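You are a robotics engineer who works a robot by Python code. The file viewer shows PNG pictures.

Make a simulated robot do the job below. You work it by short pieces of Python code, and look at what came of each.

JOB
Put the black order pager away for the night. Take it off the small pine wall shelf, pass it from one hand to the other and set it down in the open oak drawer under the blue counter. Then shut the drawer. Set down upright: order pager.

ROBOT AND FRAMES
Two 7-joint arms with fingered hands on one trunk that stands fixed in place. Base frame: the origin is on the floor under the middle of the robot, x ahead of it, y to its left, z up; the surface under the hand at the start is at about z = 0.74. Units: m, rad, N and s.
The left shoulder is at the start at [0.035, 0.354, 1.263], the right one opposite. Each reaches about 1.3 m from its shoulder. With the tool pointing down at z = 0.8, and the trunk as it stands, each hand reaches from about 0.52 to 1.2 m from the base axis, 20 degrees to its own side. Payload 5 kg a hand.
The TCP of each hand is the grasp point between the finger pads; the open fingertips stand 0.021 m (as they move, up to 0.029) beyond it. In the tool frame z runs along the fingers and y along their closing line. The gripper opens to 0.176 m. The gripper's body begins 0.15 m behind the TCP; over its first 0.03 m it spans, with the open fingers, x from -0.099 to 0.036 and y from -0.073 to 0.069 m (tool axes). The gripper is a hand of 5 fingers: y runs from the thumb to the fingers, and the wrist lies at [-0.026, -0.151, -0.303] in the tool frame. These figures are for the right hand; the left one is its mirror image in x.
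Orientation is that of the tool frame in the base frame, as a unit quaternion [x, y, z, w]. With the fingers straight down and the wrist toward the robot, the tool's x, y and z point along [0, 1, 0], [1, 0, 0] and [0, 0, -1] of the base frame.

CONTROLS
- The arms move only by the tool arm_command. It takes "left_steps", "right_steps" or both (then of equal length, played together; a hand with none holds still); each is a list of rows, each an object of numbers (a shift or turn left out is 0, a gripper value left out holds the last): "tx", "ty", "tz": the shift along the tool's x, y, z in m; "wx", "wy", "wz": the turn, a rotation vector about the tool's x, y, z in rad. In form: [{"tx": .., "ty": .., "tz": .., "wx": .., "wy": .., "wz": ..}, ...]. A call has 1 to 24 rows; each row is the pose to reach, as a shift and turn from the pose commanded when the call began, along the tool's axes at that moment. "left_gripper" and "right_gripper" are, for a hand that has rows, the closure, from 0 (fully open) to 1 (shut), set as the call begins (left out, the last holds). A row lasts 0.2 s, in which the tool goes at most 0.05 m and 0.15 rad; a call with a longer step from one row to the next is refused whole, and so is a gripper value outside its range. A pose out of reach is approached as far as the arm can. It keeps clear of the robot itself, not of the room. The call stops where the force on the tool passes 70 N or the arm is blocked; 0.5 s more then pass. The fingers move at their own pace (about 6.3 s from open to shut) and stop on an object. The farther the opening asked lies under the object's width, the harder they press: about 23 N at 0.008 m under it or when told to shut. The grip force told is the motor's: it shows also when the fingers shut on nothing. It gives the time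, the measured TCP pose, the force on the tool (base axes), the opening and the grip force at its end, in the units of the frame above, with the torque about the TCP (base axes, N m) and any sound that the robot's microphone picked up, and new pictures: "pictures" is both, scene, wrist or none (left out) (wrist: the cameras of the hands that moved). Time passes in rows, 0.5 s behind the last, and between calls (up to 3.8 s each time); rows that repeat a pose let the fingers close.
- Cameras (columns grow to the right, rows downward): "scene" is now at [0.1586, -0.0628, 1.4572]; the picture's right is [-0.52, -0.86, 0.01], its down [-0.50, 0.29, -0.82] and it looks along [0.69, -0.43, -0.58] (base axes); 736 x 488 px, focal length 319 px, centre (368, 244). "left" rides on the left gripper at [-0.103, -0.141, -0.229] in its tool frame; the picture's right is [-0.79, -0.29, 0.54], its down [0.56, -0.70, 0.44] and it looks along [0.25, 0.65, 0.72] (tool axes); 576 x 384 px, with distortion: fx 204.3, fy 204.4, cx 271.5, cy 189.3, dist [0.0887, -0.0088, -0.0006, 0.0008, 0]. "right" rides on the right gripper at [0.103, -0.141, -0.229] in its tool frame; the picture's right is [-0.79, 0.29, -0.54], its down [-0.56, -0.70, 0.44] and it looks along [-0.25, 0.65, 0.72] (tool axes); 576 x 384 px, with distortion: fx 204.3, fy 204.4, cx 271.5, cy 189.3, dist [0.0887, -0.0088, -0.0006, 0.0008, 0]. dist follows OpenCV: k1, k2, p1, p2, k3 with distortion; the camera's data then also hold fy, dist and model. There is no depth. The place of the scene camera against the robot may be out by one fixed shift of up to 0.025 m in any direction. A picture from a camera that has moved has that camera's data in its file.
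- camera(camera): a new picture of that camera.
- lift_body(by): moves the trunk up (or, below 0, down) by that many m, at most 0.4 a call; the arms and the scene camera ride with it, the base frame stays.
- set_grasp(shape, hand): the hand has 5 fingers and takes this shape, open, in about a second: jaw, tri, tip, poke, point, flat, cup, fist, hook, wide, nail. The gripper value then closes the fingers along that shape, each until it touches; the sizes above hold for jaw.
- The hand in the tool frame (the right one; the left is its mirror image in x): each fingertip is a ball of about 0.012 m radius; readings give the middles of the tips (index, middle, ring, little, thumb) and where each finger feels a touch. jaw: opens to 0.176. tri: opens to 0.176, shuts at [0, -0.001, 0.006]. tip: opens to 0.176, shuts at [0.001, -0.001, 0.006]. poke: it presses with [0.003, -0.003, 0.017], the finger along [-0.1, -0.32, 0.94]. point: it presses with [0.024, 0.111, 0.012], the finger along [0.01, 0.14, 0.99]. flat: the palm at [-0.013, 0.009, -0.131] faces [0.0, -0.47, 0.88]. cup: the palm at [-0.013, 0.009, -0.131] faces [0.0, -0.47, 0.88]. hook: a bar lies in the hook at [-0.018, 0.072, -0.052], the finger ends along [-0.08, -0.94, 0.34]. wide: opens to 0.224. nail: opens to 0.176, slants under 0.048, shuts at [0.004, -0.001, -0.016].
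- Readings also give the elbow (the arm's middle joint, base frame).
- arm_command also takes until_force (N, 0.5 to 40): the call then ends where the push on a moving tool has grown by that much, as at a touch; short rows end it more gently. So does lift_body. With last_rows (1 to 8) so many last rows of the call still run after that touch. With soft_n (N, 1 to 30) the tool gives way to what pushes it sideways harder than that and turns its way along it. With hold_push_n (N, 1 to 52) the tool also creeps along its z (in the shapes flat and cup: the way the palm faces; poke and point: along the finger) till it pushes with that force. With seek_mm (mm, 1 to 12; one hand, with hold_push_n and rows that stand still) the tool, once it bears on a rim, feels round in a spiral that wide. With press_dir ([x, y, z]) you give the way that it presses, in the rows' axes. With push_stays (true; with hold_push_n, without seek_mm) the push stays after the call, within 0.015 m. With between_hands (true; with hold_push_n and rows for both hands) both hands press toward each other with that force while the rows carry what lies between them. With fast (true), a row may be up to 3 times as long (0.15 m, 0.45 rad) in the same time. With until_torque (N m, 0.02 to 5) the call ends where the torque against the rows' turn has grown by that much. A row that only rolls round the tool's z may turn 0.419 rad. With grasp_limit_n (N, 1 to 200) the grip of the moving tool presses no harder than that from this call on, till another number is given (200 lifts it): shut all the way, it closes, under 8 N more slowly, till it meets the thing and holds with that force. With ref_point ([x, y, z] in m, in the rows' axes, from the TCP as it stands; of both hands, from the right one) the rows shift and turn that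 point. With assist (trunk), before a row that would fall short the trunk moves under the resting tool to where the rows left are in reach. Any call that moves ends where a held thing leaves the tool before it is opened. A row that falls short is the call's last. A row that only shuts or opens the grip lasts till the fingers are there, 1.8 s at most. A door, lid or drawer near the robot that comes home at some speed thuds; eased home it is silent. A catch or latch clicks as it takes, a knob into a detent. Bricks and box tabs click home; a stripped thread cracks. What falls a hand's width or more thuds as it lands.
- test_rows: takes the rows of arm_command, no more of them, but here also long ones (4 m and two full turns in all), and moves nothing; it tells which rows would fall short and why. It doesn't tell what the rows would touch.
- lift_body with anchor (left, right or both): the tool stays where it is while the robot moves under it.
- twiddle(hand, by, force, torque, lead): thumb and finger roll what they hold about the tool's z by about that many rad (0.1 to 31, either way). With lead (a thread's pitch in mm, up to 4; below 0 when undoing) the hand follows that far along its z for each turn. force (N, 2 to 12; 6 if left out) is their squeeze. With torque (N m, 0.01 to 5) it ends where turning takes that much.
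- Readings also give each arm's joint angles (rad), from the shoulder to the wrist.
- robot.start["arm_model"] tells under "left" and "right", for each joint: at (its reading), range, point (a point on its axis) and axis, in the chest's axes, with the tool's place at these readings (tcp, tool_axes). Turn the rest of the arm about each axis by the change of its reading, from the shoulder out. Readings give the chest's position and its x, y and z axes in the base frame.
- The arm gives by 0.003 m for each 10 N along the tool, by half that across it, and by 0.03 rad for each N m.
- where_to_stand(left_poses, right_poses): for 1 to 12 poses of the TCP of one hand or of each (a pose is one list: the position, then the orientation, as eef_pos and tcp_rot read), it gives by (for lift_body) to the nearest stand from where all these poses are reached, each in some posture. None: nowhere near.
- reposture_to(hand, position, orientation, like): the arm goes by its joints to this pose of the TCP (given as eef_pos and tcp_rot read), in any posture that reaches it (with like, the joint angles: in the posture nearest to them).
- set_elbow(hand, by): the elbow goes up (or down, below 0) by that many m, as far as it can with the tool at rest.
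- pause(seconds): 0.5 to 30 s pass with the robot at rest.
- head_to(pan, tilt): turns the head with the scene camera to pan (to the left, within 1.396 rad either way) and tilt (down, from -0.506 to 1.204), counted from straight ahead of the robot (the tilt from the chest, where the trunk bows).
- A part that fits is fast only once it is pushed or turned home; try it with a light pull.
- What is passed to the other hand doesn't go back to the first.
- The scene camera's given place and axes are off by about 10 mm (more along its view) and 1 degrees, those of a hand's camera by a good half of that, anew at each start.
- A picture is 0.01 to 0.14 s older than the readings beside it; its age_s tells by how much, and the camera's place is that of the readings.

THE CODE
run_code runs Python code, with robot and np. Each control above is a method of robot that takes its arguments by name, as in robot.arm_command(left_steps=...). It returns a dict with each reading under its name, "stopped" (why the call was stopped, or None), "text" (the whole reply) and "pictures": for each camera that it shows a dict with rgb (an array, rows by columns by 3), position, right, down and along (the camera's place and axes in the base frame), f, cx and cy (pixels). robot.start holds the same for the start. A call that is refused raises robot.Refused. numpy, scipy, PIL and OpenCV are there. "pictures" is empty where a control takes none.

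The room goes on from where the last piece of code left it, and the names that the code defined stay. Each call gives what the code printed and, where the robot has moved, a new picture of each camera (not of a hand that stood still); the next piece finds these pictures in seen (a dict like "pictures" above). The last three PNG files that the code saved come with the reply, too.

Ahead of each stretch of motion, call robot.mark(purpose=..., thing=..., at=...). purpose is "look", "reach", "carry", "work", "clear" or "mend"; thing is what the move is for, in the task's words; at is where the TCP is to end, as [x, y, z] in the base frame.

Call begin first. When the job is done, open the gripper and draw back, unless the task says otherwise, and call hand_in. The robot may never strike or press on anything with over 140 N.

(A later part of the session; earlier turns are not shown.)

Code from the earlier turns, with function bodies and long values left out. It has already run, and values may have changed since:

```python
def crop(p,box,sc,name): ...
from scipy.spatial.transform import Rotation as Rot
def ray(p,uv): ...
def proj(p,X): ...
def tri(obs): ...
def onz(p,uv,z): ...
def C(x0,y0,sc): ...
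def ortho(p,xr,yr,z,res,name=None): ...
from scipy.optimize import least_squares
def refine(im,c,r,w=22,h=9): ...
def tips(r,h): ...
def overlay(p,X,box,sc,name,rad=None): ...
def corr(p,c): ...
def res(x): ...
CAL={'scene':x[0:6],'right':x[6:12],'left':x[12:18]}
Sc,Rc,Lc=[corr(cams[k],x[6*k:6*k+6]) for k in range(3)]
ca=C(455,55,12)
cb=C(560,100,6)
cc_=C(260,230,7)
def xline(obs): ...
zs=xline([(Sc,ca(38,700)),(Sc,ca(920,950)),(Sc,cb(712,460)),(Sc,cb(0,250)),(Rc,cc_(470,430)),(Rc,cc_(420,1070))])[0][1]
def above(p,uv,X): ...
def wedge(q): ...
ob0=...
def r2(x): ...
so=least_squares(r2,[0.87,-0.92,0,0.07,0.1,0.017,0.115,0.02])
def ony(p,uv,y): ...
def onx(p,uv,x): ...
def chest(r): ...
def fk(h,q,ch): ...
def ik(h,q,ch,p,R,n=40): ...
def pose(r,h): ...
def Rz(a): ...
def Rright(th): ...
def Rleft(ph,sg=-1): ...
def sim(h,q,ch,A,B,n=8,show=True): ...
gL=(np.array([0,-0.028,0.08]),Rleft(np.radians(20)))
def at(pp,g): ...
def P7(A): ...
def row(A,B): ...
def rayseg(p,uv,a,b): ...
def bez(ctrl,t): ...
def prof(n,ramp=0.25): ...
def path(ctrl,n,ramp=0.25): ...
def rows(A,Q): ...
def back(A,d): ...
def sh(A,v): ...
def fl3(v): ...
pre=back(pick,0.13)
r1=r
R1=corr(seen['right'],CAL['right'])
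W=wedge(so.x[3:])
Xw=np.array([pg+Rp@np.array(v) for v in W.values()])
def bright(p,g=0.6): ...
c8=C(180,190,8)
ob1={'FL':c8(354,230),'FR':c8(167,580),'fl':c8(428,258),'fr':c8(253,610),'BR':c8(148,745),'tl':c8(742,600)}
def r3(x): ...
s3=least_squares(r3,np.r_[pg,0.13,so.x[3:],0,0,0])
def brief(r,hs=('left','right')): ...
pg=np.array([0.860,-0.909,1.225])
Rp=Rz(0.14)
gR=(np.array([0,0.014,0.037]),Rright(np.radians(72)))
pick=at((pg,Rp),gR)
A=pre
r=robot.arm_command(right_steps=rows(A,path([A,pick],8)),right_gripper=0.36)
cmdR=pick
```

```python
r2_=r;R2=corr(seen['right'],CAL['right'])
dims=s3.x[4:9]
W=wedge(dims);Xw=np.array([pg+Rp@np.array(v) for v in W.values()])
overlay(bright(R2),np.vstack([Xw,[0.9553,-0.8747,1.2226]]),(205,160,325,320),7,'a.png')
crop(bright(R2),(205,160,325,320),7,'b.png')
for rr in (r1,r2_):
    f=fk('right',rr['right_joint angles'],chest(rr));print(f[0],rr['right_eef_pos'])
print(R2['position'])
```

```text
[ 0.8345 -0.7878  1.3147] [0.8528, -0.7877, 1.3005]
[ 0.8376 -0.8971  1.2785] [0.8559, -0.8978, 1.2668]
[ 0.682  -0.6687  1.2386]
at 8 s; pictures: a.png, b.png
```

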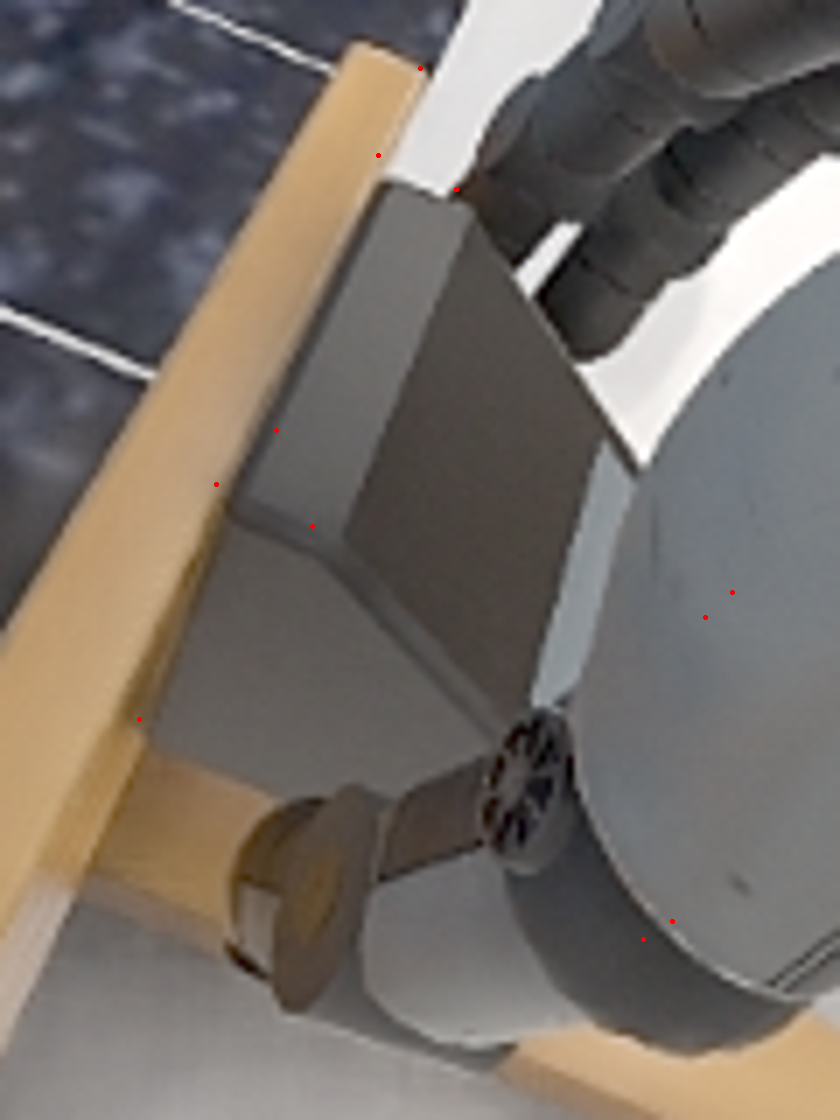

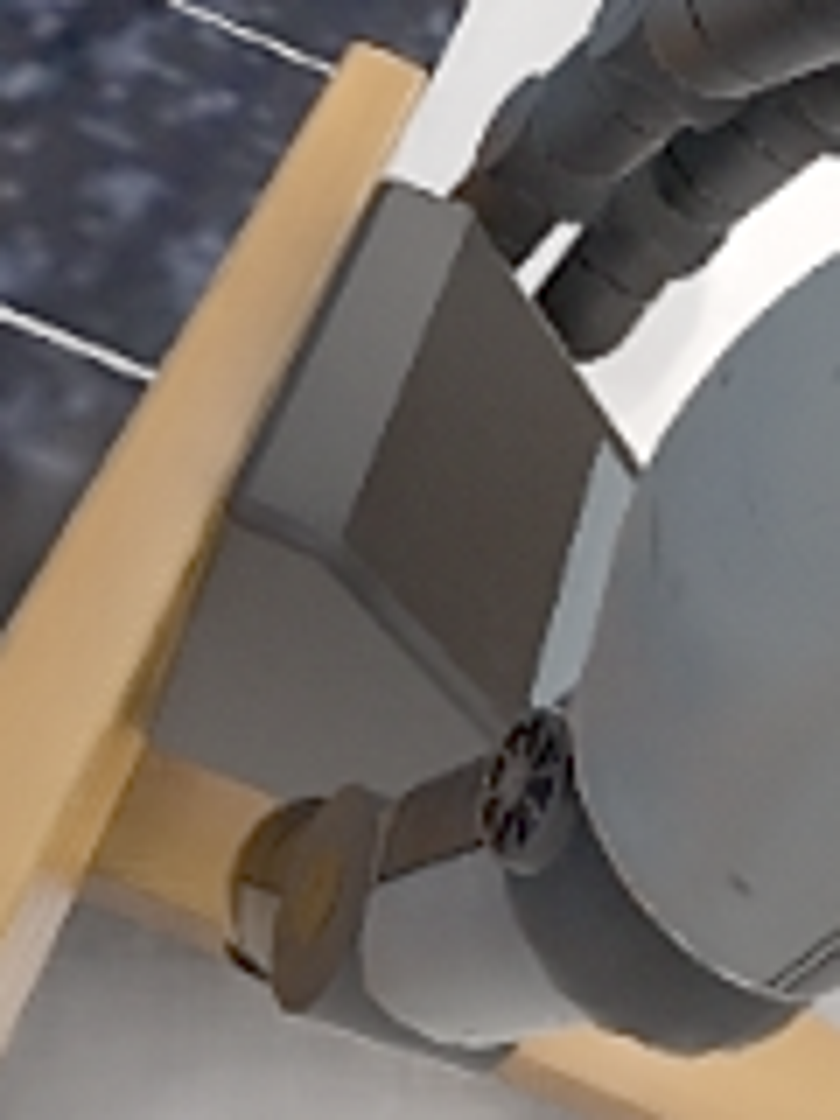

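```python
c7=C(205,160,7)
ob2={'FL':c7(385,172),'FR':c7(224,515),'fl':c7(474,202),'fr':c7(330,552),'BR':c7(143,742)}
scr={'s0':{0:ca(328,457),1:c8(579,457),2:c7(606,432)},'s1':{0:ca(549,497),1:c8(470,728),2:c7(529,708)},'s2':{0:ca(466,249),1:c8(704,597)},'s3':{0:ca(686,276)}}
def model(q):
    W={k:np.array(v) for k,v in wedge(q[:5]).items()}
    a=(W['fl']+W['fr'])/2;b=(W['tl']+W['tr'])/2;e=np.array([q[5]/2,0,0])
    W.update(s0=a+q[6]*(b-a)+e,s1=a+q[6]*(b-a)-e,s2=a+q[7]*(b-a)+e,s3=a+q[7]*(b-a)-e);return W
OB=[dict(ob0),dict(ob1),dict(ob2)]
for k,v in scr.items():
    for i,uv in v.items(): OB[i][k]=uv
def r4(x):
    W=model(x[4:12]);M=Rz(x[3]);o=x[:3];a=[]
    for cam,ob,d in zip((Sc,R1,R2),OB,(x[12:15],x[15:18],0)):
        a+=[(proj(cam,M@W[k]+o+d)[0]-uv)/(0.3 if k[0]=='s' else 0.6) for k,uv in ob.items()]
    return np.concatenate(a+[x[12:15]/0.004,x[15:18]/0.002])
s4=least_squares(r4,np.r_[pg,0.13,dims,0.062,0.45,0.9,np.zeros(6)]);print(s4.x,s4.fun.round(1))
print(np.sqrt(np.diag(np.linalg.inv(s4.jac.T@s4.jac))))
print(tri([(R1,c8(433,100)),(R2,c7(430,70))]))
print((tips(r2_,'right')-s4.x[:3])@Rz(s4.x[3]))
```

```text
[ 0.8566 -0.9083  1.2279  0.1345  0.0772  0.1114  0.0173  0.1187  0.0195  0.061   0.4464  0.8844  0.0005 -0.0005  0.0017  0.002   0.0006 -0.0002] [-0.7 -0.5  0.2  0.6 -0.2  0.1 -0.1 -0.7  0.1  0.  -1.7  0.7  0.1  0.4  0.6 -1.7  0.7  0.2 -0.9 -0.3  0.2 -0.   0.7  0.7  1.   0.3 -0.8 -0.8  1.3  1.2  0.
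  0.7  0.1 -0.2  1.2 -0.8 -1.3  0.3 -1.1  0.5  1.3 -1.1  1.1 -1.1  0.5 -1.9 -0.3  0.4 -0.2 -0.2  0.2 -0.3 -0.6  1.4 -0.1  0.3  0.1 -0.1  0.4  1.   0.3 -0.1]
[0.002  0.0028 0.0004 0.0114 0.0012 0.0036 0.0005 0.0012 0.0025 0.0008 0.0042 0.0068 0.0025 0.0029 0.0014 0.0009 0.0014 0.0005]
(array([ 0.9513, -0.8705,  1.2242]), [array([0.3, 0.3]), array([-0.4, -0.4])])
[[ 0.0694  0.0088  0.0228]
 [ 0.0698 -0.0003  0.0519]
 [-0.0119  0.0894  0.1093]
 [-0.0143  0.0938  0.1325]
 [-0.0681  0.0039  0.0371]]
at 8 s; pictures: none, as the robot has not moved
```

```python
B=sh(cmdR,[0,0.001,-0.004])
r=robot.arm_command(right_steps=[row(cmdR,B)]*6,right_gripper=1.0)
cmdR=B
brief(r,['right'])
```

```text
t 9.7 stopped None
time: 9.7
right_eef_pos: [0.8551, -0.8935, 1.261]
right_tcp_rot: [0.531, 0.61, -0.384, 0.444]
right_wrist_force: [-0.4, -0.2, 0.1]
right_mean force: [0.18, 0.2, -0.25]
right_torque: [0.02, -0.03, 0.04]
right_opening: 0.078
right_grip_force: 20.1
right_shape: tri
right_fingertips: [[0.0158, 0.0506, 0.0068], [-0.0148, 0.0528, 0.0072], [-0.0425, -0.012, -0.0969], [-0.0632, -0.0144, -0.1083], [-0.0005, -0.0532, 0.0062]]
right_touch: [[0.0145, 0.0394, 0.0072], -, -, -, [0.0005, -0.0409, 0.0052]]
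right_joint angles: [1.796, 1.239, -1.527, 1.71, 0.389, -1.3, -0.068]
right_elbow: [0.2308, -0.8154, 1.2953]
right joints allow a turn about the tool's z of: [3.316, -2.443]
trunk travel left (down, up): [-0.422, 0.379]
chest position: [0.0334, -0.0003, 1.2652]
chest axes: [[0.9973, 0.0002, -0.073], [-0.0002, 1.0, 0.0001], [0.073, -0.0001, 0.9973]]
head pan, tilt: [-0.545, 0.606]
at 10 s; pictures: scene, right
```

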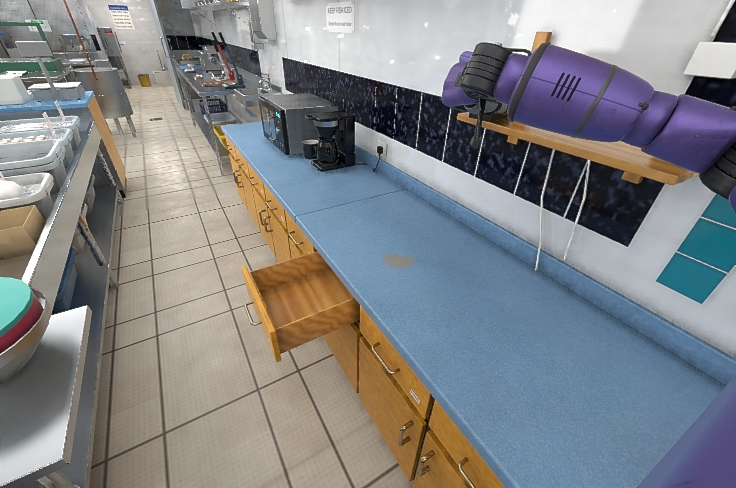

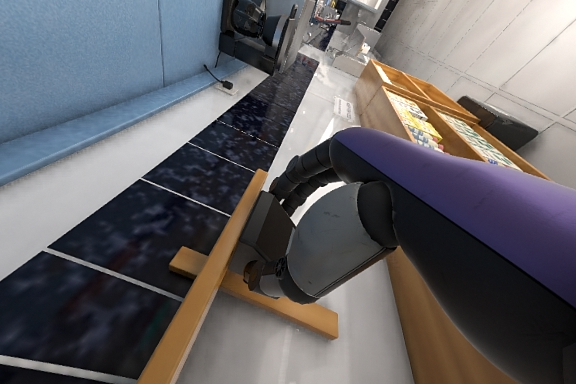

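```python
c=robot.camera(camera='right');print(c['text'])
R3=corr(c['pictures']['right'],CAL['right'])
MD=model(s4.x[4:12])
Xw=np.array([s4.x[:3]+Rz(s4.x[3])@v for v in MD.values()])
overlay(bright(R3),Xw,(205,160,325,320),7,'a.png')
r3_=r
def simp(h,q,ch,Q,every=3):
    for i,B in enumerate(Q):
        q,e=ik(h,q,ch,B[0]+np.array([-0.019,0,0.012]),B[1])
        if i%every==every-1 or i==len(Q)-1:
            f=fk(h,q,ch);print(i,B[0].round(3),q.round(2),'e',round(e,4),'elbow',f[2][3].round(3),'wrist',f[2][5].round(3))
    return q
gR=(Rz(s4.x[3]).T@(pose(r,'right')[0]-s4.x[:3]),Rz(s4.x[3]).T@pose(r,'right')[1]);print(gR)
for pos,yaw in (([0.80,-0.15,1.08],100),([0.82,-0.12,1.08],120)):
    ho=(np.array(pos),Rz(np.radians(yaw)));HR=at(ho,gR)
    up=sh(cmdR,[-0.02,0.16,0.04])
    q=simp('right',r['right_joint angles'],chest(r),path([cmdR,up],4)+path([up,HR],20),4)
    q=simp('left',r['left_joint angles'],chest(r),path([pose(r,'left'),at(ho,gL)],20),5)
    print(proj(Sc,ho[0]))
```

```text
taken
(array([0.0005, 0.0149, 0.0331]), array([[ 0.001 ,  1.    ,  0.0067],
       [ 0.3099,  0.006 , -0.9508],
       [-0.9508,  0.0031, -0.3099]]))
3 [ 0.838 -0.734  1.298] [ 1.85  1.08 -1.51  1.87  0.42 -1.62 -0.01] e 0.0 elbow [ 0.295 -0.778  1.324] wrist [ 0.631 -0.478  1.428]
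7 [ 0.831 -0.656  1.273] [ 1.82  1.13 -1.5   2.05  0.45 -1.53 -0.  ] e 0.0 elbow [ 0.277 -0.79   1.314] wrist [ 0.573 -0.446  1.404]
11 [ 0.818 -0.514  1.228] [ 1.77  1.18 -1.5   2.26  0.47 -1.29 -0.01] e 0.0 elbow [ 0.257 -0.802  1.298] wrist [ 0.498 -0.412  1.359]
15 [ 0.805 -0.372  1.183] [ 1.7   1.18 -1.53  2.35  0.45 -0.97 -0.06] e 0.0 elbow [ 0.257 -0.803  1.282] wrist [ 0.469 -0.393  1.313]
19 [ 0.792 -0.231  1.138] [ 1.65  1.12 -1.58  2.32  0.45 -0.61 -0.17] e 0.0 elbow [ 0.287 -0.787  1.268] wrist [ 0.488 -0.371  1.268]
23 [ 0.785 -0.152  1.113] [ 1.65  1.04 -1.65  2.24  0.51 -0.4  -0.29] e 0.0 elbow [ 0.318 -0.767  1.269] wrist [ 0.518 -0.351  1.243]
4 [0.797 0.005 1.442] [ 1.91  0.08 -0.82  1.18  1.1  -1.91  0.69] e 0.0 elbow [0.508 0.369 1.426] wrist [0.657 0.085 1.76 ]
9 [ 0.809 -0.052  1.335] [ 1.72  0.06 -0.76  1.16  1.24 -1.74  0.36] e 0.0 elbow [0.53  0.36  1.336] wrist [0.739 0.093 1.65 ]
14 [ 0.82  -0.109  1.228] [ 1.61 -0.05 -0.73  0.9   1.39 -1.66 -0.13] e 0.0 elbow [0.533 0.306 1.282] wrist [0.841 0.065 1.529]
19 [ 0.828 -0.145  1.16 ] [ 1.66 -0.21 -0.71  0.47  1.47 -1.67 -0.58] e 0.0 elbow [0.517 0.227 1.305] wrist [0.909 0.026 1.447]
[[252.1734 227.4931]]
3 [ 0.838 -0.734  1.298] [ 1.85  1.08 -1.51  1.87  0.42 -1.62 -0.01] e 0.0 elbow [ 0.295 -0.778  1.324] wrist [ 0.631 -0.478  1.428]
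7 [ 0.834 -0.652  1.273] [ 1.82  1.15 -1.49  2.06  0.46 -1.48 -0.02] e 0.0 elbow [ 0.267 -0.795  1.313] wrist [ 0.566 -0.454  1.404]
11 [ 0.826 -0.505  1.228] [ 1.76  1.24 -1.5   2.26  0.51 -1.11 -0.09] e 0.0 elbow [ 0.229 -0.815  1.294] wrist [ 0.496 -0.443  1.359]
15 [ 0.819 -0.357  1.183] [ 1.71  1.26 -1.54  2.28  0.61 -0.64 -0.27] e 0.0 elbow [ 0.223 -0.818  1.281] wrist [ 0.495 -0.445  1.314]
19 [ 0.811 -0.209  1.138] [ 1.98  1.11 -1.97  2.13  1.22 -0.1  -0.93] e 0.0001 elbow [ 0.278 -0.786  1.337] wrist [ 0.562 -0.428  1.268]
23 [ 0.807 -0.127  1.113] [ 2.31  0.77 -2.52  1.98  1.07  0.42 -0.68] e 0.0 elbow [ 0.345 -0.685  1.477] wrist [ 0.623 -0.399  1.243]
4 [0.8   0.013 1.442] [ 1.91  0.09 -0.83  1.2   1.07 -1.92  0.75] e 0.0 elbow [0.508 0.374 1.426] wrist [0.652 0.086 1.759]
9 [ 0.817 -0.032  1.335] [ 1.71  0.11 -0.78  1.25  1.17 -1.75  0.53] e 0.0 elbow [0.53  0.382 1.33 ] wrist [0.719 0.104 1.647]
14 [ 0.834 -0.077  1.228] [ 1.55  0.06 -0.75  1.14  1.29 -1.61  0.19] e 0.0 elbow [0.535 0.361 1.253] wrist [0.802 0.102 1.528]
19 [ 0.844 -0.106  1.16 ] [ 1.5  -0.   -0.73  0.96  1.37 -1.56 -0.09] e 0.0001 elbow [0.533 0.327 1.225] wrist [0.861 0.089 1.447]
[[235.9923 226.7377]]
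at 10 s; pictures: a.png
```

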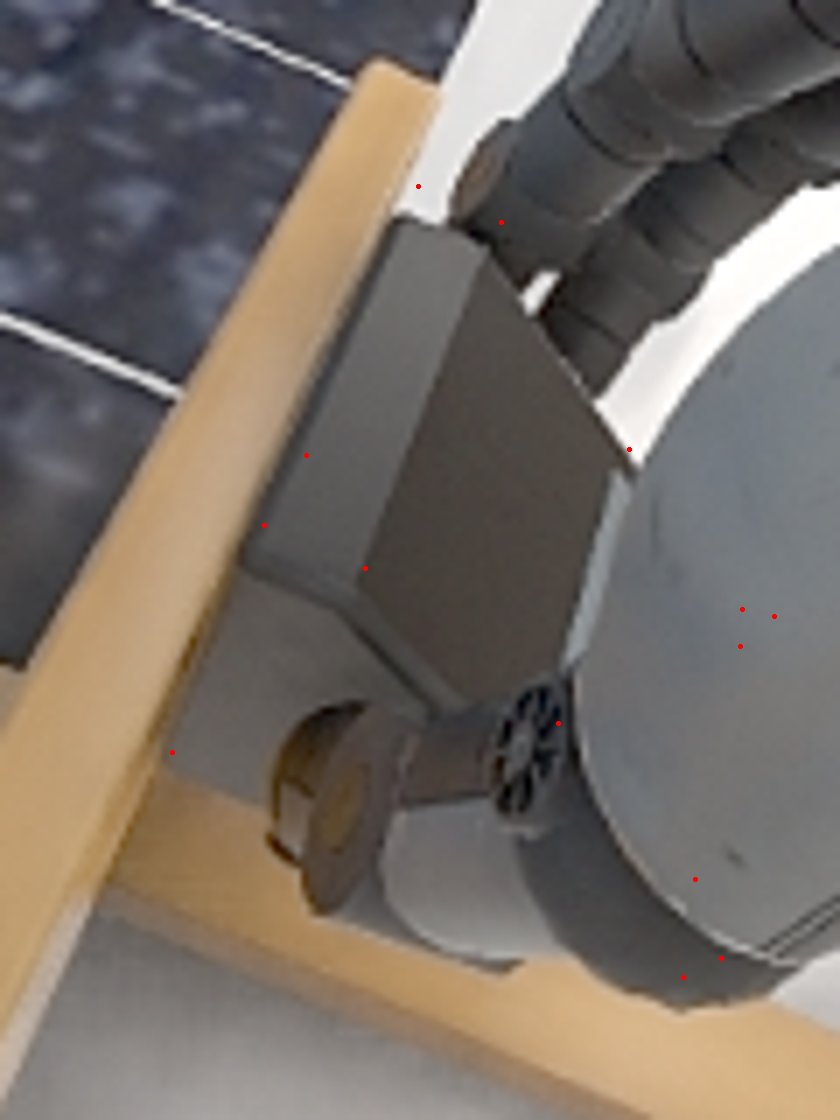

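```python
ho=(np.array([0.76,-0.10,1.06]),Rz(np.radians(110)));HR=at(ho,gR)
robot.mark(purpose='carry',thing='order pager',at=fl3(HR[0]))
r=robot.set_grasp(shape='tri',hand='left')
print(r['right_touch'],r['right_grip_force'],r['right_opening'],r['right_fingertips'],r['left_fingertips'])
if r['right_grip_force']>15 and r['right_opening']>0.07:
    up=sh(cmdR,[-0.02,0.15,0.04])
    r=robot.arm_command(right_steps=rows(cmdR,path([cmdR,sh(cmdR,[0,0,0.04]),sh(cmdR,[0,0.02,0.045]),up],9,0.4)))
    cmdR=up
    brief(r,['right'])
```

```text
[[0.016, 0.0388, 0.007], [-0.0156, 0.0385, 0.0068], None, None, [0.0002, -0.0408, 0.0054]] 23.0 0.0732 [[0.0161, 0.0479, 0.0067], [-0.0151, 0.049, 0.0058], [-0.044, -0.0103, -0.1109], [-0.0642, -0.0111, -0.1204], [0.0001, -0.052, 0.0049]] [[-0.0149, 0.0989, 0.0059], [0.0151, 0.1005, 0.0068], [0.0432, -0.0123, -0.0946], [0.0653, -0.0153, -0.1003], [-0.0004, -0.1007, 0.004]]
t 12.9 stopped None
time: 12.9
right_eef_pos: [0.8358, -0.7436, 1.2999]
right_tcp_rot: [0.531, 0.611, -0.383, 0.444]
right_wrist_force: [0.2, -0.3, -2.8]
right_torque: [0.17, -0.01, 0.02]
right_opening: 0.0726
right_grip_force: 23.1
right_shape: tri
right_fingertips: [[0.0161, 0.0479, 0.0067], [-0.0146, 0.0487, 0.0068], [-0.0433, -0.0088, -0.1138], [-0.0647, -0.0084, -0.1233], [0.0001, -0.052, 0.0049]]
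right_touch: [[0.0164, 0.0393, 0.0071], [-0.0147, 0.039, 0.0082], -, -, [0.0001, -0.0408, 0.0049]]
right_joint angles: [1.859, 1.101, -1.508, 1.874, 0.419, -1.604, -0.012]
right_elbow: [0.2863, -0.7806, 1.3233]
right joints allow a turn about the tool's z of: [3.665, -2.443]
trunk travel left (down, up): [-0.422, 0.379]
chest position: [0.0333, 0.0001, 1.2612]
chest axes: [[0.9972, 0.0002, -0.0746], [-0.0002, 1.0, 0.0004], [0.0746, -0.0003, 0.9972]]
head pan, tilt: [-0.545, 0.606]
at 13 s; pictures: scene, right
```

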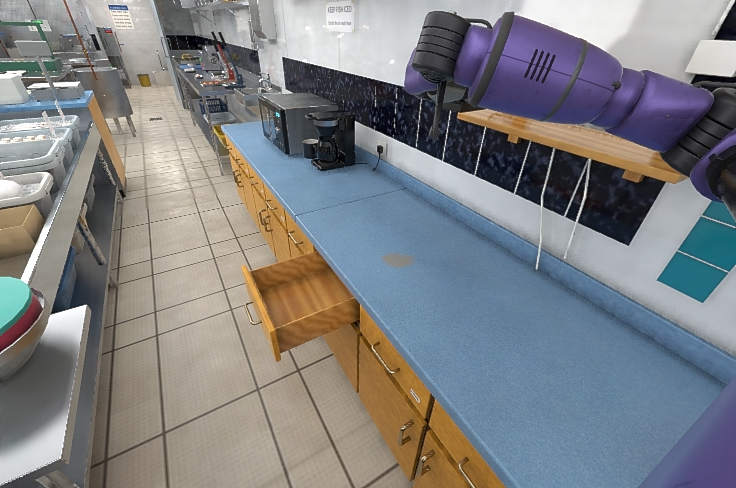

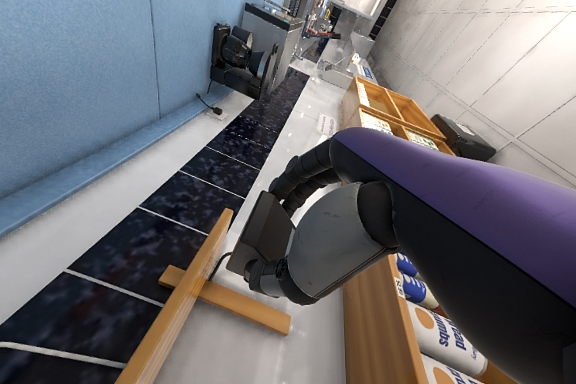

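```python
r4_=r;R4=corr(seen['right'],CAL['right']);S4=corr(seen['scene'],CAL['scene'])
crop(bright(R4),(160,180,300,320),8,'a.png')
crop(bright(S4),(395,50,575,190),6,'b.png')
print(R4['position'])
```

```text
[ 0.6609 -0.5151  1.2734]
at 13 s; pictures: a.png, b.png
```

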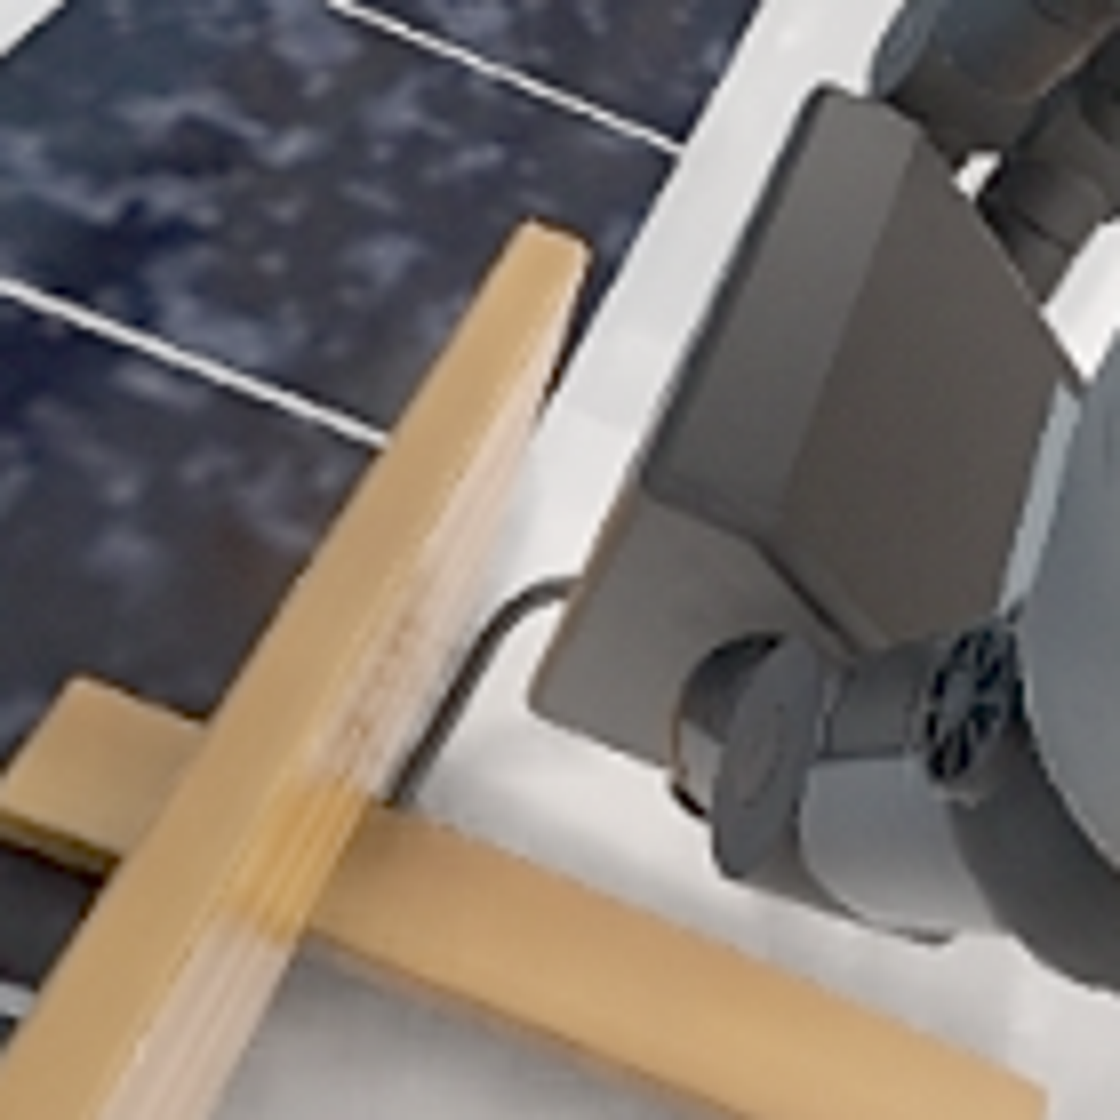

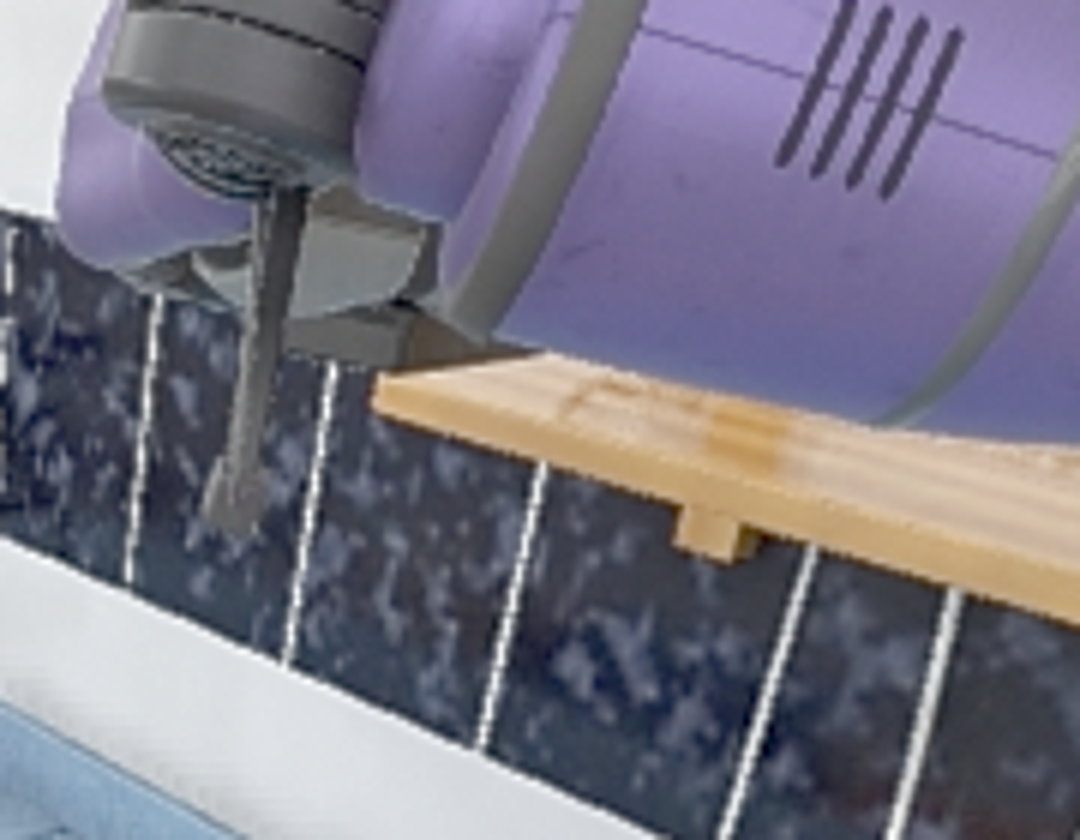

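```python
c9=C(160,180,8)
for y in (-1.06,-1.04,-1.0):
    X=np.array([ony(R4,c9(*u),y) for u in [(398,800),(450,710),(495,630),(530,597),(578,587)]])
    print(X,'\n scene0',((proj(Sc,X)+0.5-[455,55])*12).round(),'\n R1',((proj(R1,X)+0.5-[180,190])*8).round())
    Xm=X*[1,1,-1]+[0,0,2*1.2245];print(' mirror',((proj(S4,Xm)+0.5-[395,50])*6).round())
```

```text
[[ 0.8758 -1.06    1.2319]
 [ 0.9068 -1.06    1.2336]
 [ 0.9369 -1.06    1.2349]
 [ 0.9525 -1.06    1.2407]
 [ 0.9628 -1.06    1.2543]] 
 scene0 [[741. 659.]
 [651. 631.]
 [566. 606.]
 [528. 575.]
 [512. 517.]] 
 R1 [[222. 715.]
 [279. 617.]
 [328. 532.]
 [366. 497.]
 [418. 486.]]
 mirror [[723. 383.]
 [677. 375.]
 [634. 367.]
 [610. 372.]
 [591. 393.]]
[[ 0.8679 -1.04    1.2334]
 [ 0.8977 -1.04    1.2351]
 [ 0.9268 -1.04    1.2364]
 [ 0.9418 -1.04    1.2419]
 [ 0.9517 -1.04    1.255 ]] 
 scene0 [[718. 666.]
 [631. 638.]
 [548. 613.]
 [511. 583.]
 [495. 527.]] 
 R1 [[222. 714.]
 [279. 617.]
 [328. 531.]
 [366. 496.]
 [418. 485.]]
 mirror [[710. 393.]
 [665. 385.]
 [624. 376.]
 [601. 381.]
 [582. 401.]]
[[ 0.8522 -1.      1.2365]
 [ 0.8797 -1.      1.238 ]
 [ 0.9065 -1.      1.2392]
 [ 0.9204 -1.      1.2443]
 [ 0.9295 -1.      1.2564]] 
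 scene0 [[671. 679.]
 [589. 653.]
 [511. 629.]
 [476. 600.]
 [460. 546.]] 
 R1 [[221. 714.]
 [279. 615.]
 [329. 529.]
 [367. 494.]
 [419. 483.]]
 mirror [[684. 412.]
 [642. 404.]
 [602. 396.]
 [581. 400.]
 [563. 419.]]
at 13 s; pictures: none, as the robot has not moved
```

```python
def dshelf(X):
    lo=np.array([0.35,-1.07,1.205]);hi=np.array([0.955,-0.87,1.225]);return np.linalg.norm(X-np.clip(X,lo,hi),axis=-1)
def clear(h,q,ch,Q):
    m=9
    for B in Q:
        q,e=ik(h,q,ch,B[0]+np.array([-0.019,0,0.012]),B[1]);f=fk(h,q,ch)[2]
        m=min(m,dshelf(f[3]+np.linspace(0,1,20)[:,None]*(f[5]-f[3])).min())
    return q,round(e,4),round(m,3),f[3].round(3),f[5].round(3)
for pos,yaw in (([0.76,-0.10,1.06],110),([0.74,-0.08,1.12],108),([0.72,-0.04,1.14],112),([0.72,-0.10,1.14],105),([0.74,0.0,1.14],118)):
    ho=(np.array(pos),Rz(np.radians(yaw)));HR=at(ho,gR)
    print(pos,yaw,proj(Sc,ho[0]))
    print(' R',*clear('right',r['right_joint angles'],chest(r),path([cmdR,HR],20)))
    print(' L',*clear('left',r['left_joint angles'],chest(r),path([pose(r,'left'),at(ho,gL)],20)))
```

```text
[0.76, -0.1, 1.06] 110 [[234.3621 250.5988]]
 R [ 1.7088  1.0222 -1.7494  2.2447  0.5922 -0.235  -0.3991] 0.0 0.112 [ 0.326 -0.761  1.277] [ 0.517 -0.344  1.223]
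 L [ 1.4317  0.0327 -0.7222  1.0939  1.4459 -1.6437 -0.1566] 0.0001 0.986 [0.53  0.346 1.189] [0.836 0.095 1.427]
[0.74, -0.08, 1.12] 108 [[218.8797 233.2358]]
 R [ 1.7346  0.9933 -1.6312  2.3109  0.6972 -0.3947 -0.3976] 0.0 0.119 [ 0.337 -0.752  1.29 ] [ 0.489 -0.316  1.283]
 L [ 1.4878  0.0394 -0.6791  1.1091  1.4855 -1.7226 -0.1332] 0.0001 1.016 [0.534 0.351 1.218] [0.823 0.112 1.487]
[0.72, -0.04, 1.14] 112 [[194.1288 234.869 ]]
 R [ 1.7699  0.939  -1.6207  2.3081  0.7861 -0.3861 -0.4474] 0.0 0.124 [ 0.357 -0.735  1.304] [ 0.486 -0.291  1.303]
 L [ 1.4599  0.1226 -0.6463  1.2671  1.4943 -1.7492 -0.0051] 0.0001 1.066 [0.531 0.393 1.205] [0.789 0.158 1.507]
[0.72, -0.1, 1.14] 105 [[229.7225 226.4022]]
 R [ 1.735   1.0352 -1.5741  2.3834  0.6985 -0.4878 -0.3554] 0.0 0.122 [ 0.32  -0.764  1.29 ] [ 0.457 -0.323  1.303]
 L [ 1.5151 -0.0014 -0.6733  1.0913  1.5016 -1.7456 -0.1388] 0.0001 0.997 [0.534 0.331 1.231] [0.813 0.086 1.507]
[0.74, 0.0, 1.14] 118 [[167.7215 235.3918]]
 R [ 1.8722  0.8562 -1.7505  2.1889  0.9786 -0.2168 -0.6268] 0.0 0.126 [ 0.381 -0.707  1.339] [ 0.533 -0.272  1.303]
 L [ 1.4455  0.1941 -0.6318  1.3109  1.4748 -1.7391  0.0504] 0.0001 1.113 [0.526 0.429 1.199] [0.788 0.206 1.507]
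at 13 s; pictures: none, as the robot has not moved
```

```python
ho=(np.array([0.73,-0.06,1.12]),Rz(np.radians(110)));HR=at(ho,gR)
gL=(np.array([0,-0.029,0.080]),Rleft(np.radians(20)))
preL=back(at(ho,gL),0.125)
cmdL=pose(r,'left')
QR=path([cmdR,sh(bez([cmdR,HR],0.5),[0.01,0,-0.02]),HR],22,0.25);QL=path([cmdL,preL],22)
robot.mark(purpose='carry',thing='order pager',at=fl3(HR[0]))
t=robot.test_rows(right_steps=rows(cmdR,QR),left_steps=rows(cmdL,QL));print(t['text'])
if 'every row is in reach' in t['text']:
    r=robot.arm_command(right_steps=rows(cmdR,QR),left_steps=rows(cmdL,QL),left_gripper=0.25)
    cmdR,cmdL=HR,preL
    brief(r);print(HR[0],preL[0])
```

```text
every row is in reach
left fingertips at the last pose, as now bent (base frame): [[0.815, -0.134, 1.319], [0.841, -0.125, 1.308], [0.861, 0.001, 1.396], [0.881, 0.011, 1.4], [0.76, 0.06, 1.315]]
right fingertips at the last pose, as now bent (base frame): [[0.699, -0.019, 1.138], [0.708, -0.015, 1.167], [0.629, -0.106, 1.232], [0.627, -0.107, 1.254], [0.737, -0.112, 1.153]]
t 18.7 stopped None
time: 18.7
left_eef_pos: [0.7973, -0.0348, 1.3193]
left_tcp_rot: [0.971, 0.17, -0.169, 0.03]
left_wrist_force: [0.0, 0.4, -0.7]
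left_torque: [-0.04, -0.05, -0.01]
left_opening: 0.1328
left_grip_force: 0.0
left_shape: tri
left_fingertips: [[-0.015, 0.0774, 0.0069], [0.0149, 0.0778, 0.0077], [0.0439, -0.0125, -0.0968], [0.0643, -0.0136, -0.1082], [0.0, -0.0798, 0.0065]]
left_joint angles: [1.768, 0.101, -0.897, 0.88, 1.759, -1.67, -0.199]
left_elbow: [0.5279, 0.3774, 1.3541]
right_eef_pos: [0.7133, -0.0634, 1.1552]
right_tcp_rot: [-0.144, 0.796, 0.107, 0.579]
right_wrist_force: [0.4, 1.1, -3.5]
right_torque: [-0.1, 0.16, -0.01]
right_opening: 0.0718
right_grip_force: 23.0
right_shape: tri
right_fingertips: [[0.0161, 0.0479, 0.0067], [-0.0146, 0.0487, 0.0068], [-0.0436, -0.0068, -0.115], [-0.0647, -0.0084, -0.1233], [0.0005, -0.0523, 0.0056]]
right_touch: [[0.0161, 0.0389, 0.007], [-0.0147, 0.0387, 0.0071], -, -, [0.0013, -0.0414, 0.0054]]
right_joint angles: [1.744, 0.969, -1.658, 2.316, 0.635, -0.372, -0.358]
right_elbow: [0.3467, -0.744, 1.2961]
left joints allow a turn about the tool's z of: [0.349, -2.094]
right joints allow a turn about the tool's z of: [2.094, -2.094]
trunk travel left (down, up): [-0.422, 0.379]
chest position: [0.0329, -0.0, 1.2648]
chest axes: [[0.9973, 0.0001, -0.0735], [-0.0001, 1.0, -0.0001], [0.0735, 0.0001, 0.9973]]
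head pan, tilt: [-0.545, 0.606]
[ 0.7158 -0.0647  1.1531] [ 0.7974 -0.0355  1.3175]
at 19 s; pictures: scene, right, left
```

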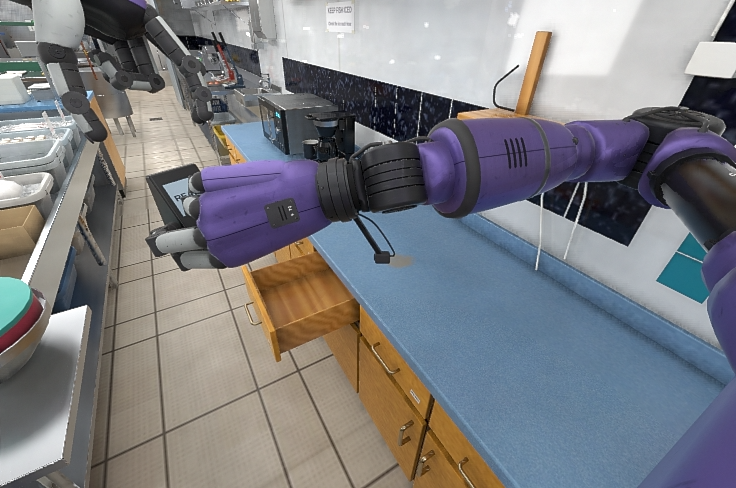

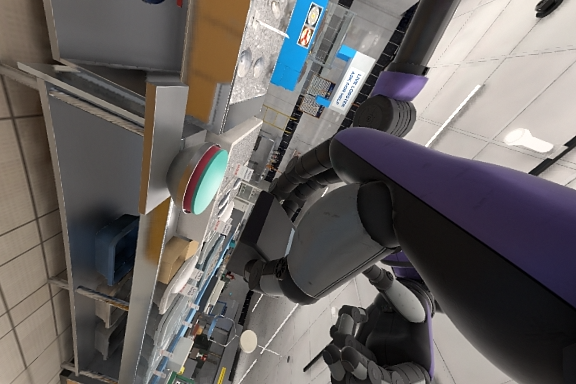

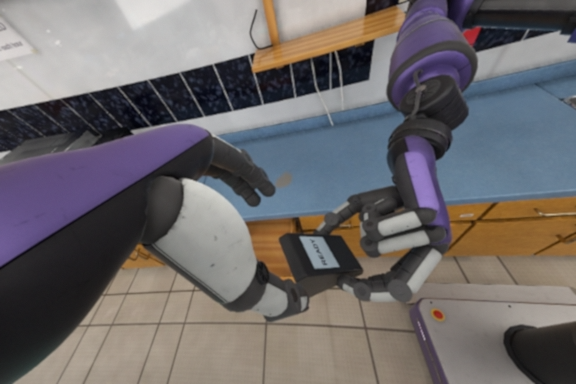

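```python
r5=r;S5,R5,L5=[corr(seen[k],CAL[k]) for k in('scene','right','left')]
def inv(T,g): 
    M=T[1]@g[1].T;return T[0]-M@g[0],M
pp=inv(pose(r,'right'),gR);print(pp)
Xw=np.array([pp[0]+pp[1]@v for v in MD.values()])
overlay(bright(L5),np.vstack([Xw,tips(r,'right')]),(265,200,395,320),8,'a.png')
overlay(bright(S5),np.vstack([Xw,tips(r,'right'),tips(r,'left')]),(70,90,240,280),6,'b.png')
overlay(bright(R5),Xw,(205,160,325,320),7,'c.png')
```

```text
(array([ 0.7275, -0.0586,  1.1222]), array([[-0.3471, -0.9378, -0.0023],
       [ 0.9378, -0.3471, -0.0014],
       [ 0.0006, -0.0027,  1.    ]]))
at 19 s; pictures: a.png, b.png, c.png
```

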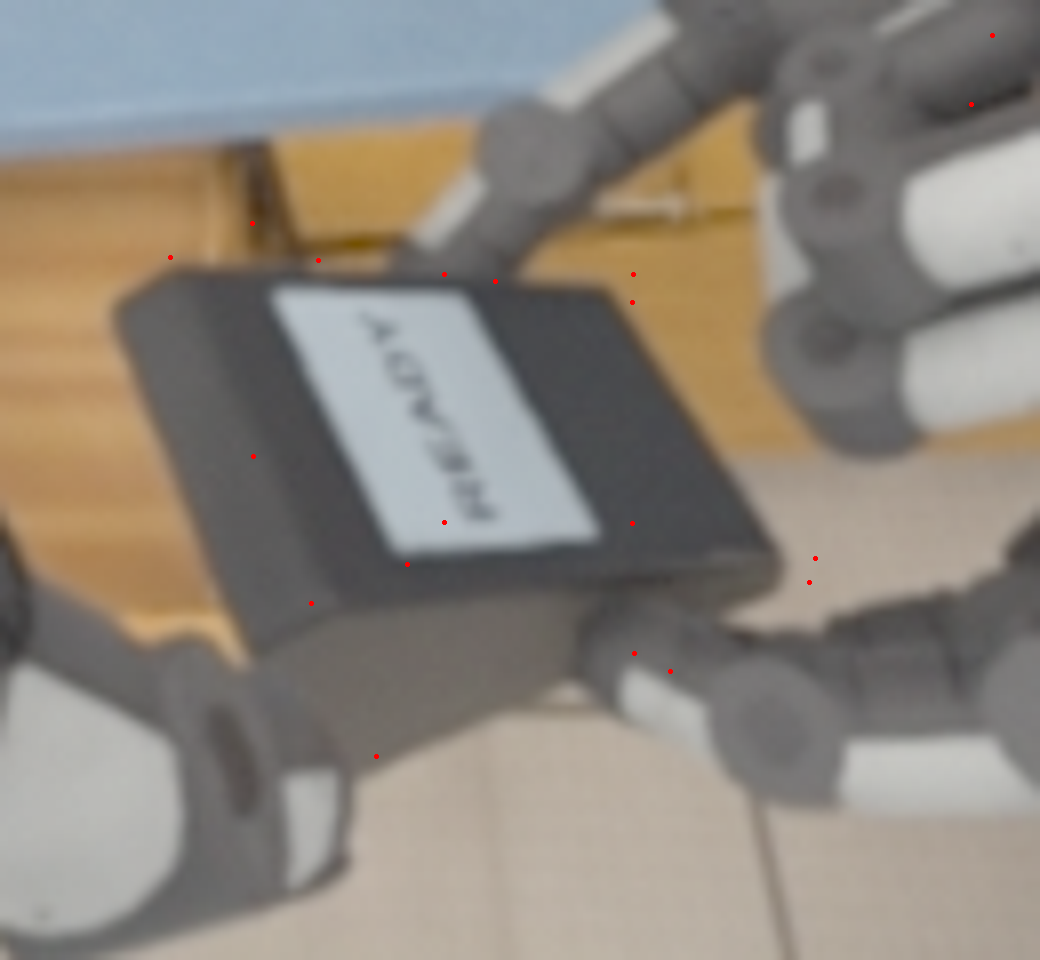

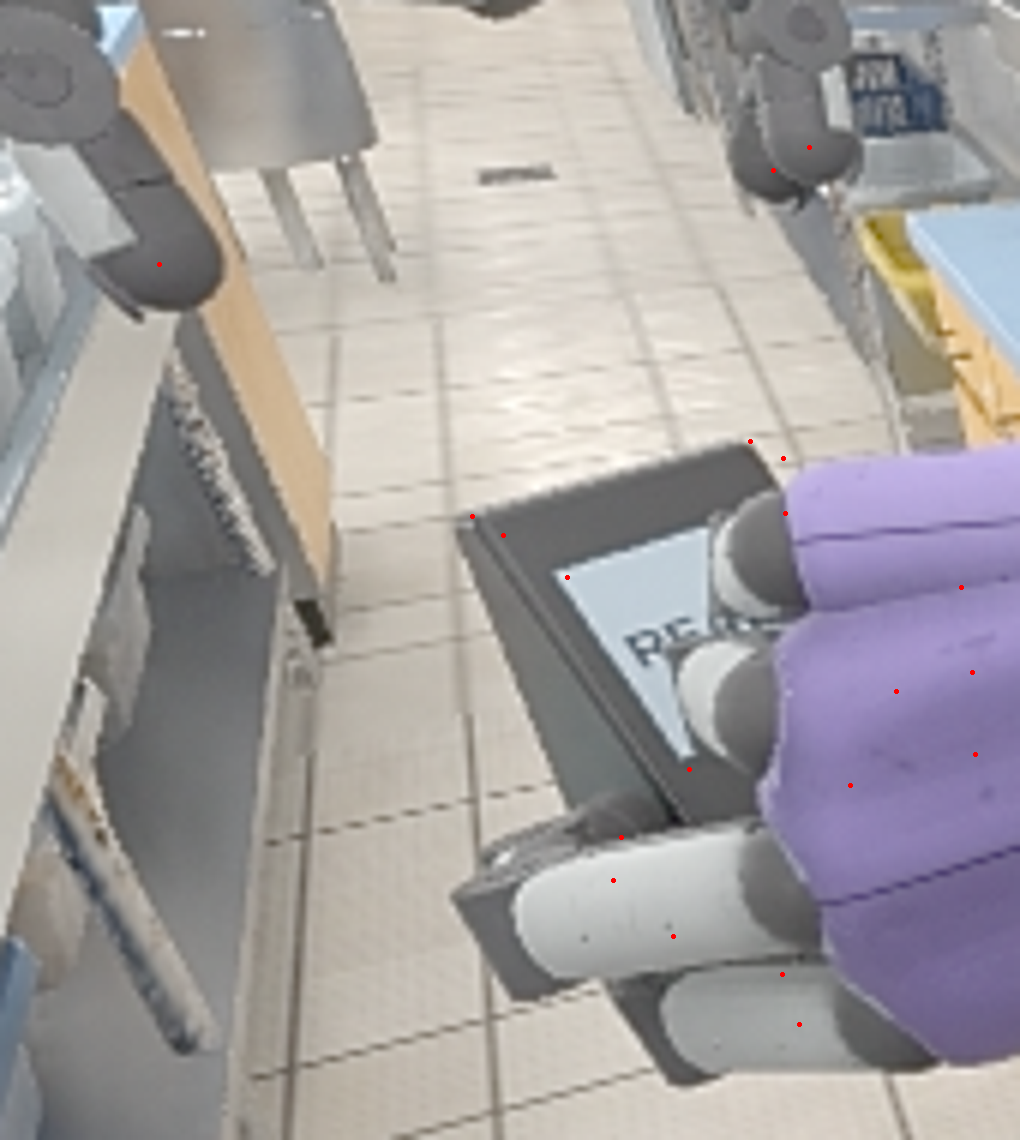

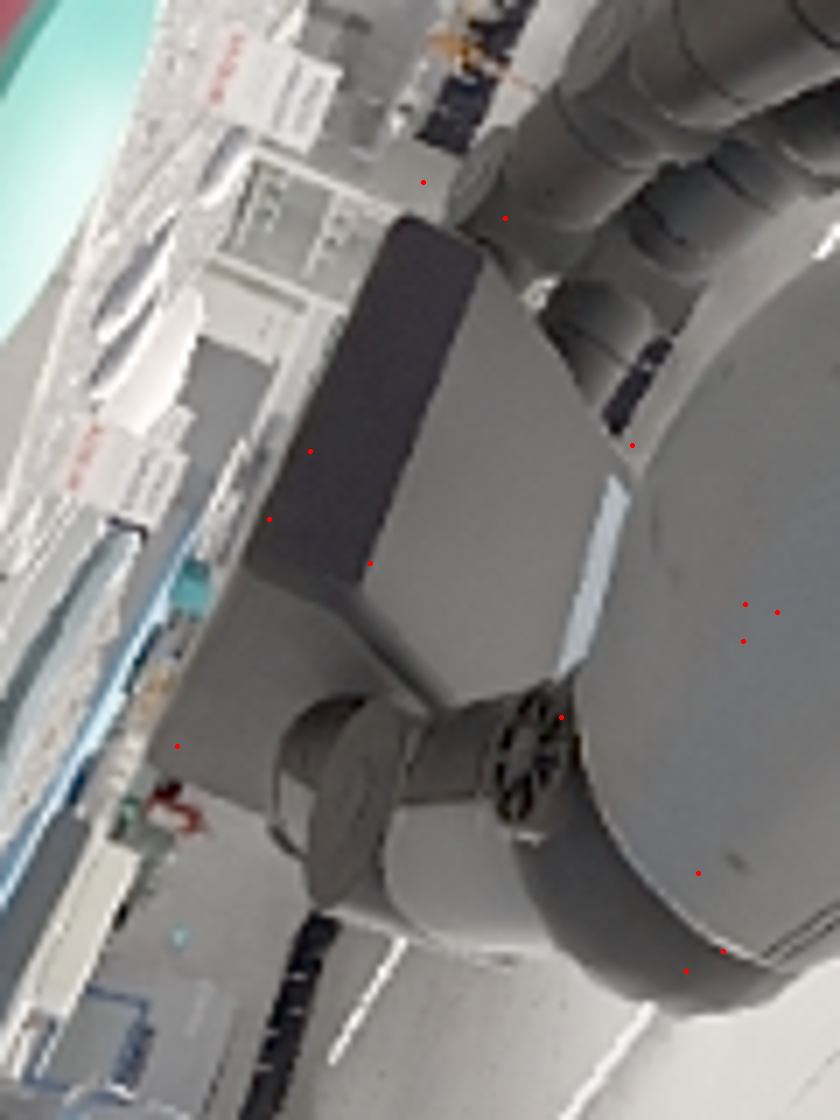

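```python
cL=C(265,200,8);cS=C(70,90,6)
OB5=[{'bl':cS(455,522),'br':cS(749,438),'s2':cS(554,573),'s0':cS(684,763)},
{'FL':c7(397,208),'FR':c7(240,566),'fl':c7(488,240),'fr':c7(346,604),'BR':c7(146,768),'s0':c7(612,470)},
{'br':cL(112,313),'tr':cL(175,267),'bl':cL(251,660),'tl':cL(332,616),'fr':cL(607,287),'fl':cL(783,565),'s3':cL(268,286),'s1':cL(465,294),'s0':cL(603,539),'s2':cL(396,556)}]
def r5f(x):
    W=model(x[6:14]);M=Rot.from_rotvec(x[3:6]).as_matrix()@pp[1];o=x[:3];a=[]
    W['br']=W['br']+[0,0,x[20]];W['bl']=W['bl']+[0,0,x[20]]
    for cam,ob,d in zip((S5,R5,L5),OB5,(x[14:17],x[17:20],0)):
        a+=[(proj(cam,M@W[k]+o+d)[0]-uv)/(0.3 if k[0]=='s' else 0.6) for k,uv in ob.items()]
    return np.concatenate(a+[x[14:17]/0.004,x[17:20]/0.003,[(x[6]-0.077)/0.001]])
s5=least_squares(r5f,np.r_[pp[0],0,0,0,s4.x[4:12],np.zeros(7)]);print(s5.x,s5.fun.round(1))
print(np.sqrt(np.diag(np.linalg.inv(s5.jac.T@s5.jac))))
pp5=(s5.x[:3],Rot.from_rotvec(s5.x[3:6]).as_matrix()@pp[1])
print((tips(r5,'right')-s5.x[17:20]-pp5[0])@pp5[1]);print(pp5[1])
```

```text
[ 0.7358 -0.0564  1.117  -0.0169  0.0196  0.0211  0.0783  0.119   0.0186  0.1261  0.0175  0.0624  0.4226  0.8446 -0.0028 -0.0023  0.0035  0.0009 -0.0029
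  0.0019 -0.0085] [ 0.9  0.2 -4.2  1.7  0.2 -1.1  1.1  0.3  0.8 -0.6  0.1 -1.3 -0.   1.1  0.7  0.9 -0.3  0.7 -0.9 -0.5  0.2 -2.   0.3 -2.6  0.3 -0.6 -0.4 -2.1  0.  -1.8  2.2
 -0.2  0.5  0.9 -1.9  1.  -0.8  1.6  0.7  0.8 -0.7 -0.6  0.9  0.3 -1.   0.6  1.3]
[0.0007 0.0009 0.0021 0.007  0.008  0.0042 0.0005 0.0013 0.0007 0.0016 0.0009 0.0006 0.0046 0.006  0.0034 0.0008 0.0021 0.0013 0.0018 0.002  0.0012]
[[ 0.0525  0.0215  0.0191]
 [ 0.0528  0.0126  0.0485]
 [-0.0018  0.1218  0.1105]
 [-0.0037  0.1237  0.1331]
 [-0.0479  0.0196  0.0332]]
[[-0.367  -0.9301  0.0171]
 [ 0.9302 -0.3667  0.0156]
 [-0.0083  0.0217  0.9997]]
at 19 s; pictures: none, as the robot has not moved
```

```python
gL=(np.array([0,-0.030,0.074]),Rleft(np.radians(20)))
ppm=(pp5[0],bez([pp5,pp],0.5)[1])
HL=at(ppm,gL)
HL=sh(HL,0.5*(cmdL[0]-pose(r5,'left')[0]))
robot.mark(purpose='reach',thing='order pager',at=fl3(HL[0]))
r=robot.arm_command(left_steps=rows(cmdL,path([cmdL,HL],8)),left_gripper=0.4)
cmdL=HL
brief(r);print(HL[0])
```

```text
t 20.7 stopped None
time: 20.7
left_eef_pos: [0.7642, -0.0448, 1.1925]
left_tcp_rot: [0.968, 0.177, -0.173, 0.035]
left_wrist_force: [0.1, 0.1, -0.1]
left_torque: [-0.02, 0.02, 0.03]
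left_opening: 0.1062
left_grip_force: 0.1
left_shape: tri
left_fingertips: [[-0.0158, 0.0646, 0.0068], [0.0161, 0.065, 0.0075], [0.0442, -0.0134, -0.0956], [0.0628, -0.0138, -0.1081], [-0.0004, -0.0656, 0.0062]]
left_joint angles: [1.557, 0.211, -0.93, 1.21, 1.71, -1.538, -0.087]
left_elbow: [0.5296, 0.431, 1.248]
right_eef_pos: [0.7135, -0.0637, 1.1551]
right_tcp_rot: [-0.144, 0.796, 0.107, 0.579]
right_wrist_force: [0.0, 1.2, -4.4]
right_torque: [-0.03, 0.14, 0.02]
right_opening: 0.0718
right_grip_force: 23.3
right_shape: tri
right_fingertips: [[0.0161, 0.0479, 0.0067], [-0.0146, 0.0487, 0.0068], [-0.0436, -0.0068, -0.115], [-0.0647, -0.0084, -0.1233], [0.0005, -0.0523, 0.0056]]
right_touch: [[0.016, 0.039, 0.0068], [-0.0149, 0.0394, 0.0068], -, -, [0.0016, -0.0415, 0.0045]]
right_joint angles: [1.749, 0.969, -1.66, 2.316, 0.639, -0.372, -0.358]
right_elbow: [0.3467, -0.744, 1.2961]
left joints allow a turn about the tool's z of: [0.873, -2.443]
trunk travel left (down, up): [-0.422, 0.379]
chest position: [0.0346, 0.0004, 1.2625]
chest axes: [[0.9972, 0.0, -0.0741], [0.0, 1.0, 0.0001], [0.0741, -0.0001, 0.9972]]
head pan, tilt: [-0.545, 0.606]
[ 0.7644 -0.0455  1.1898]
at 21 s; pictures: scene, left
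```

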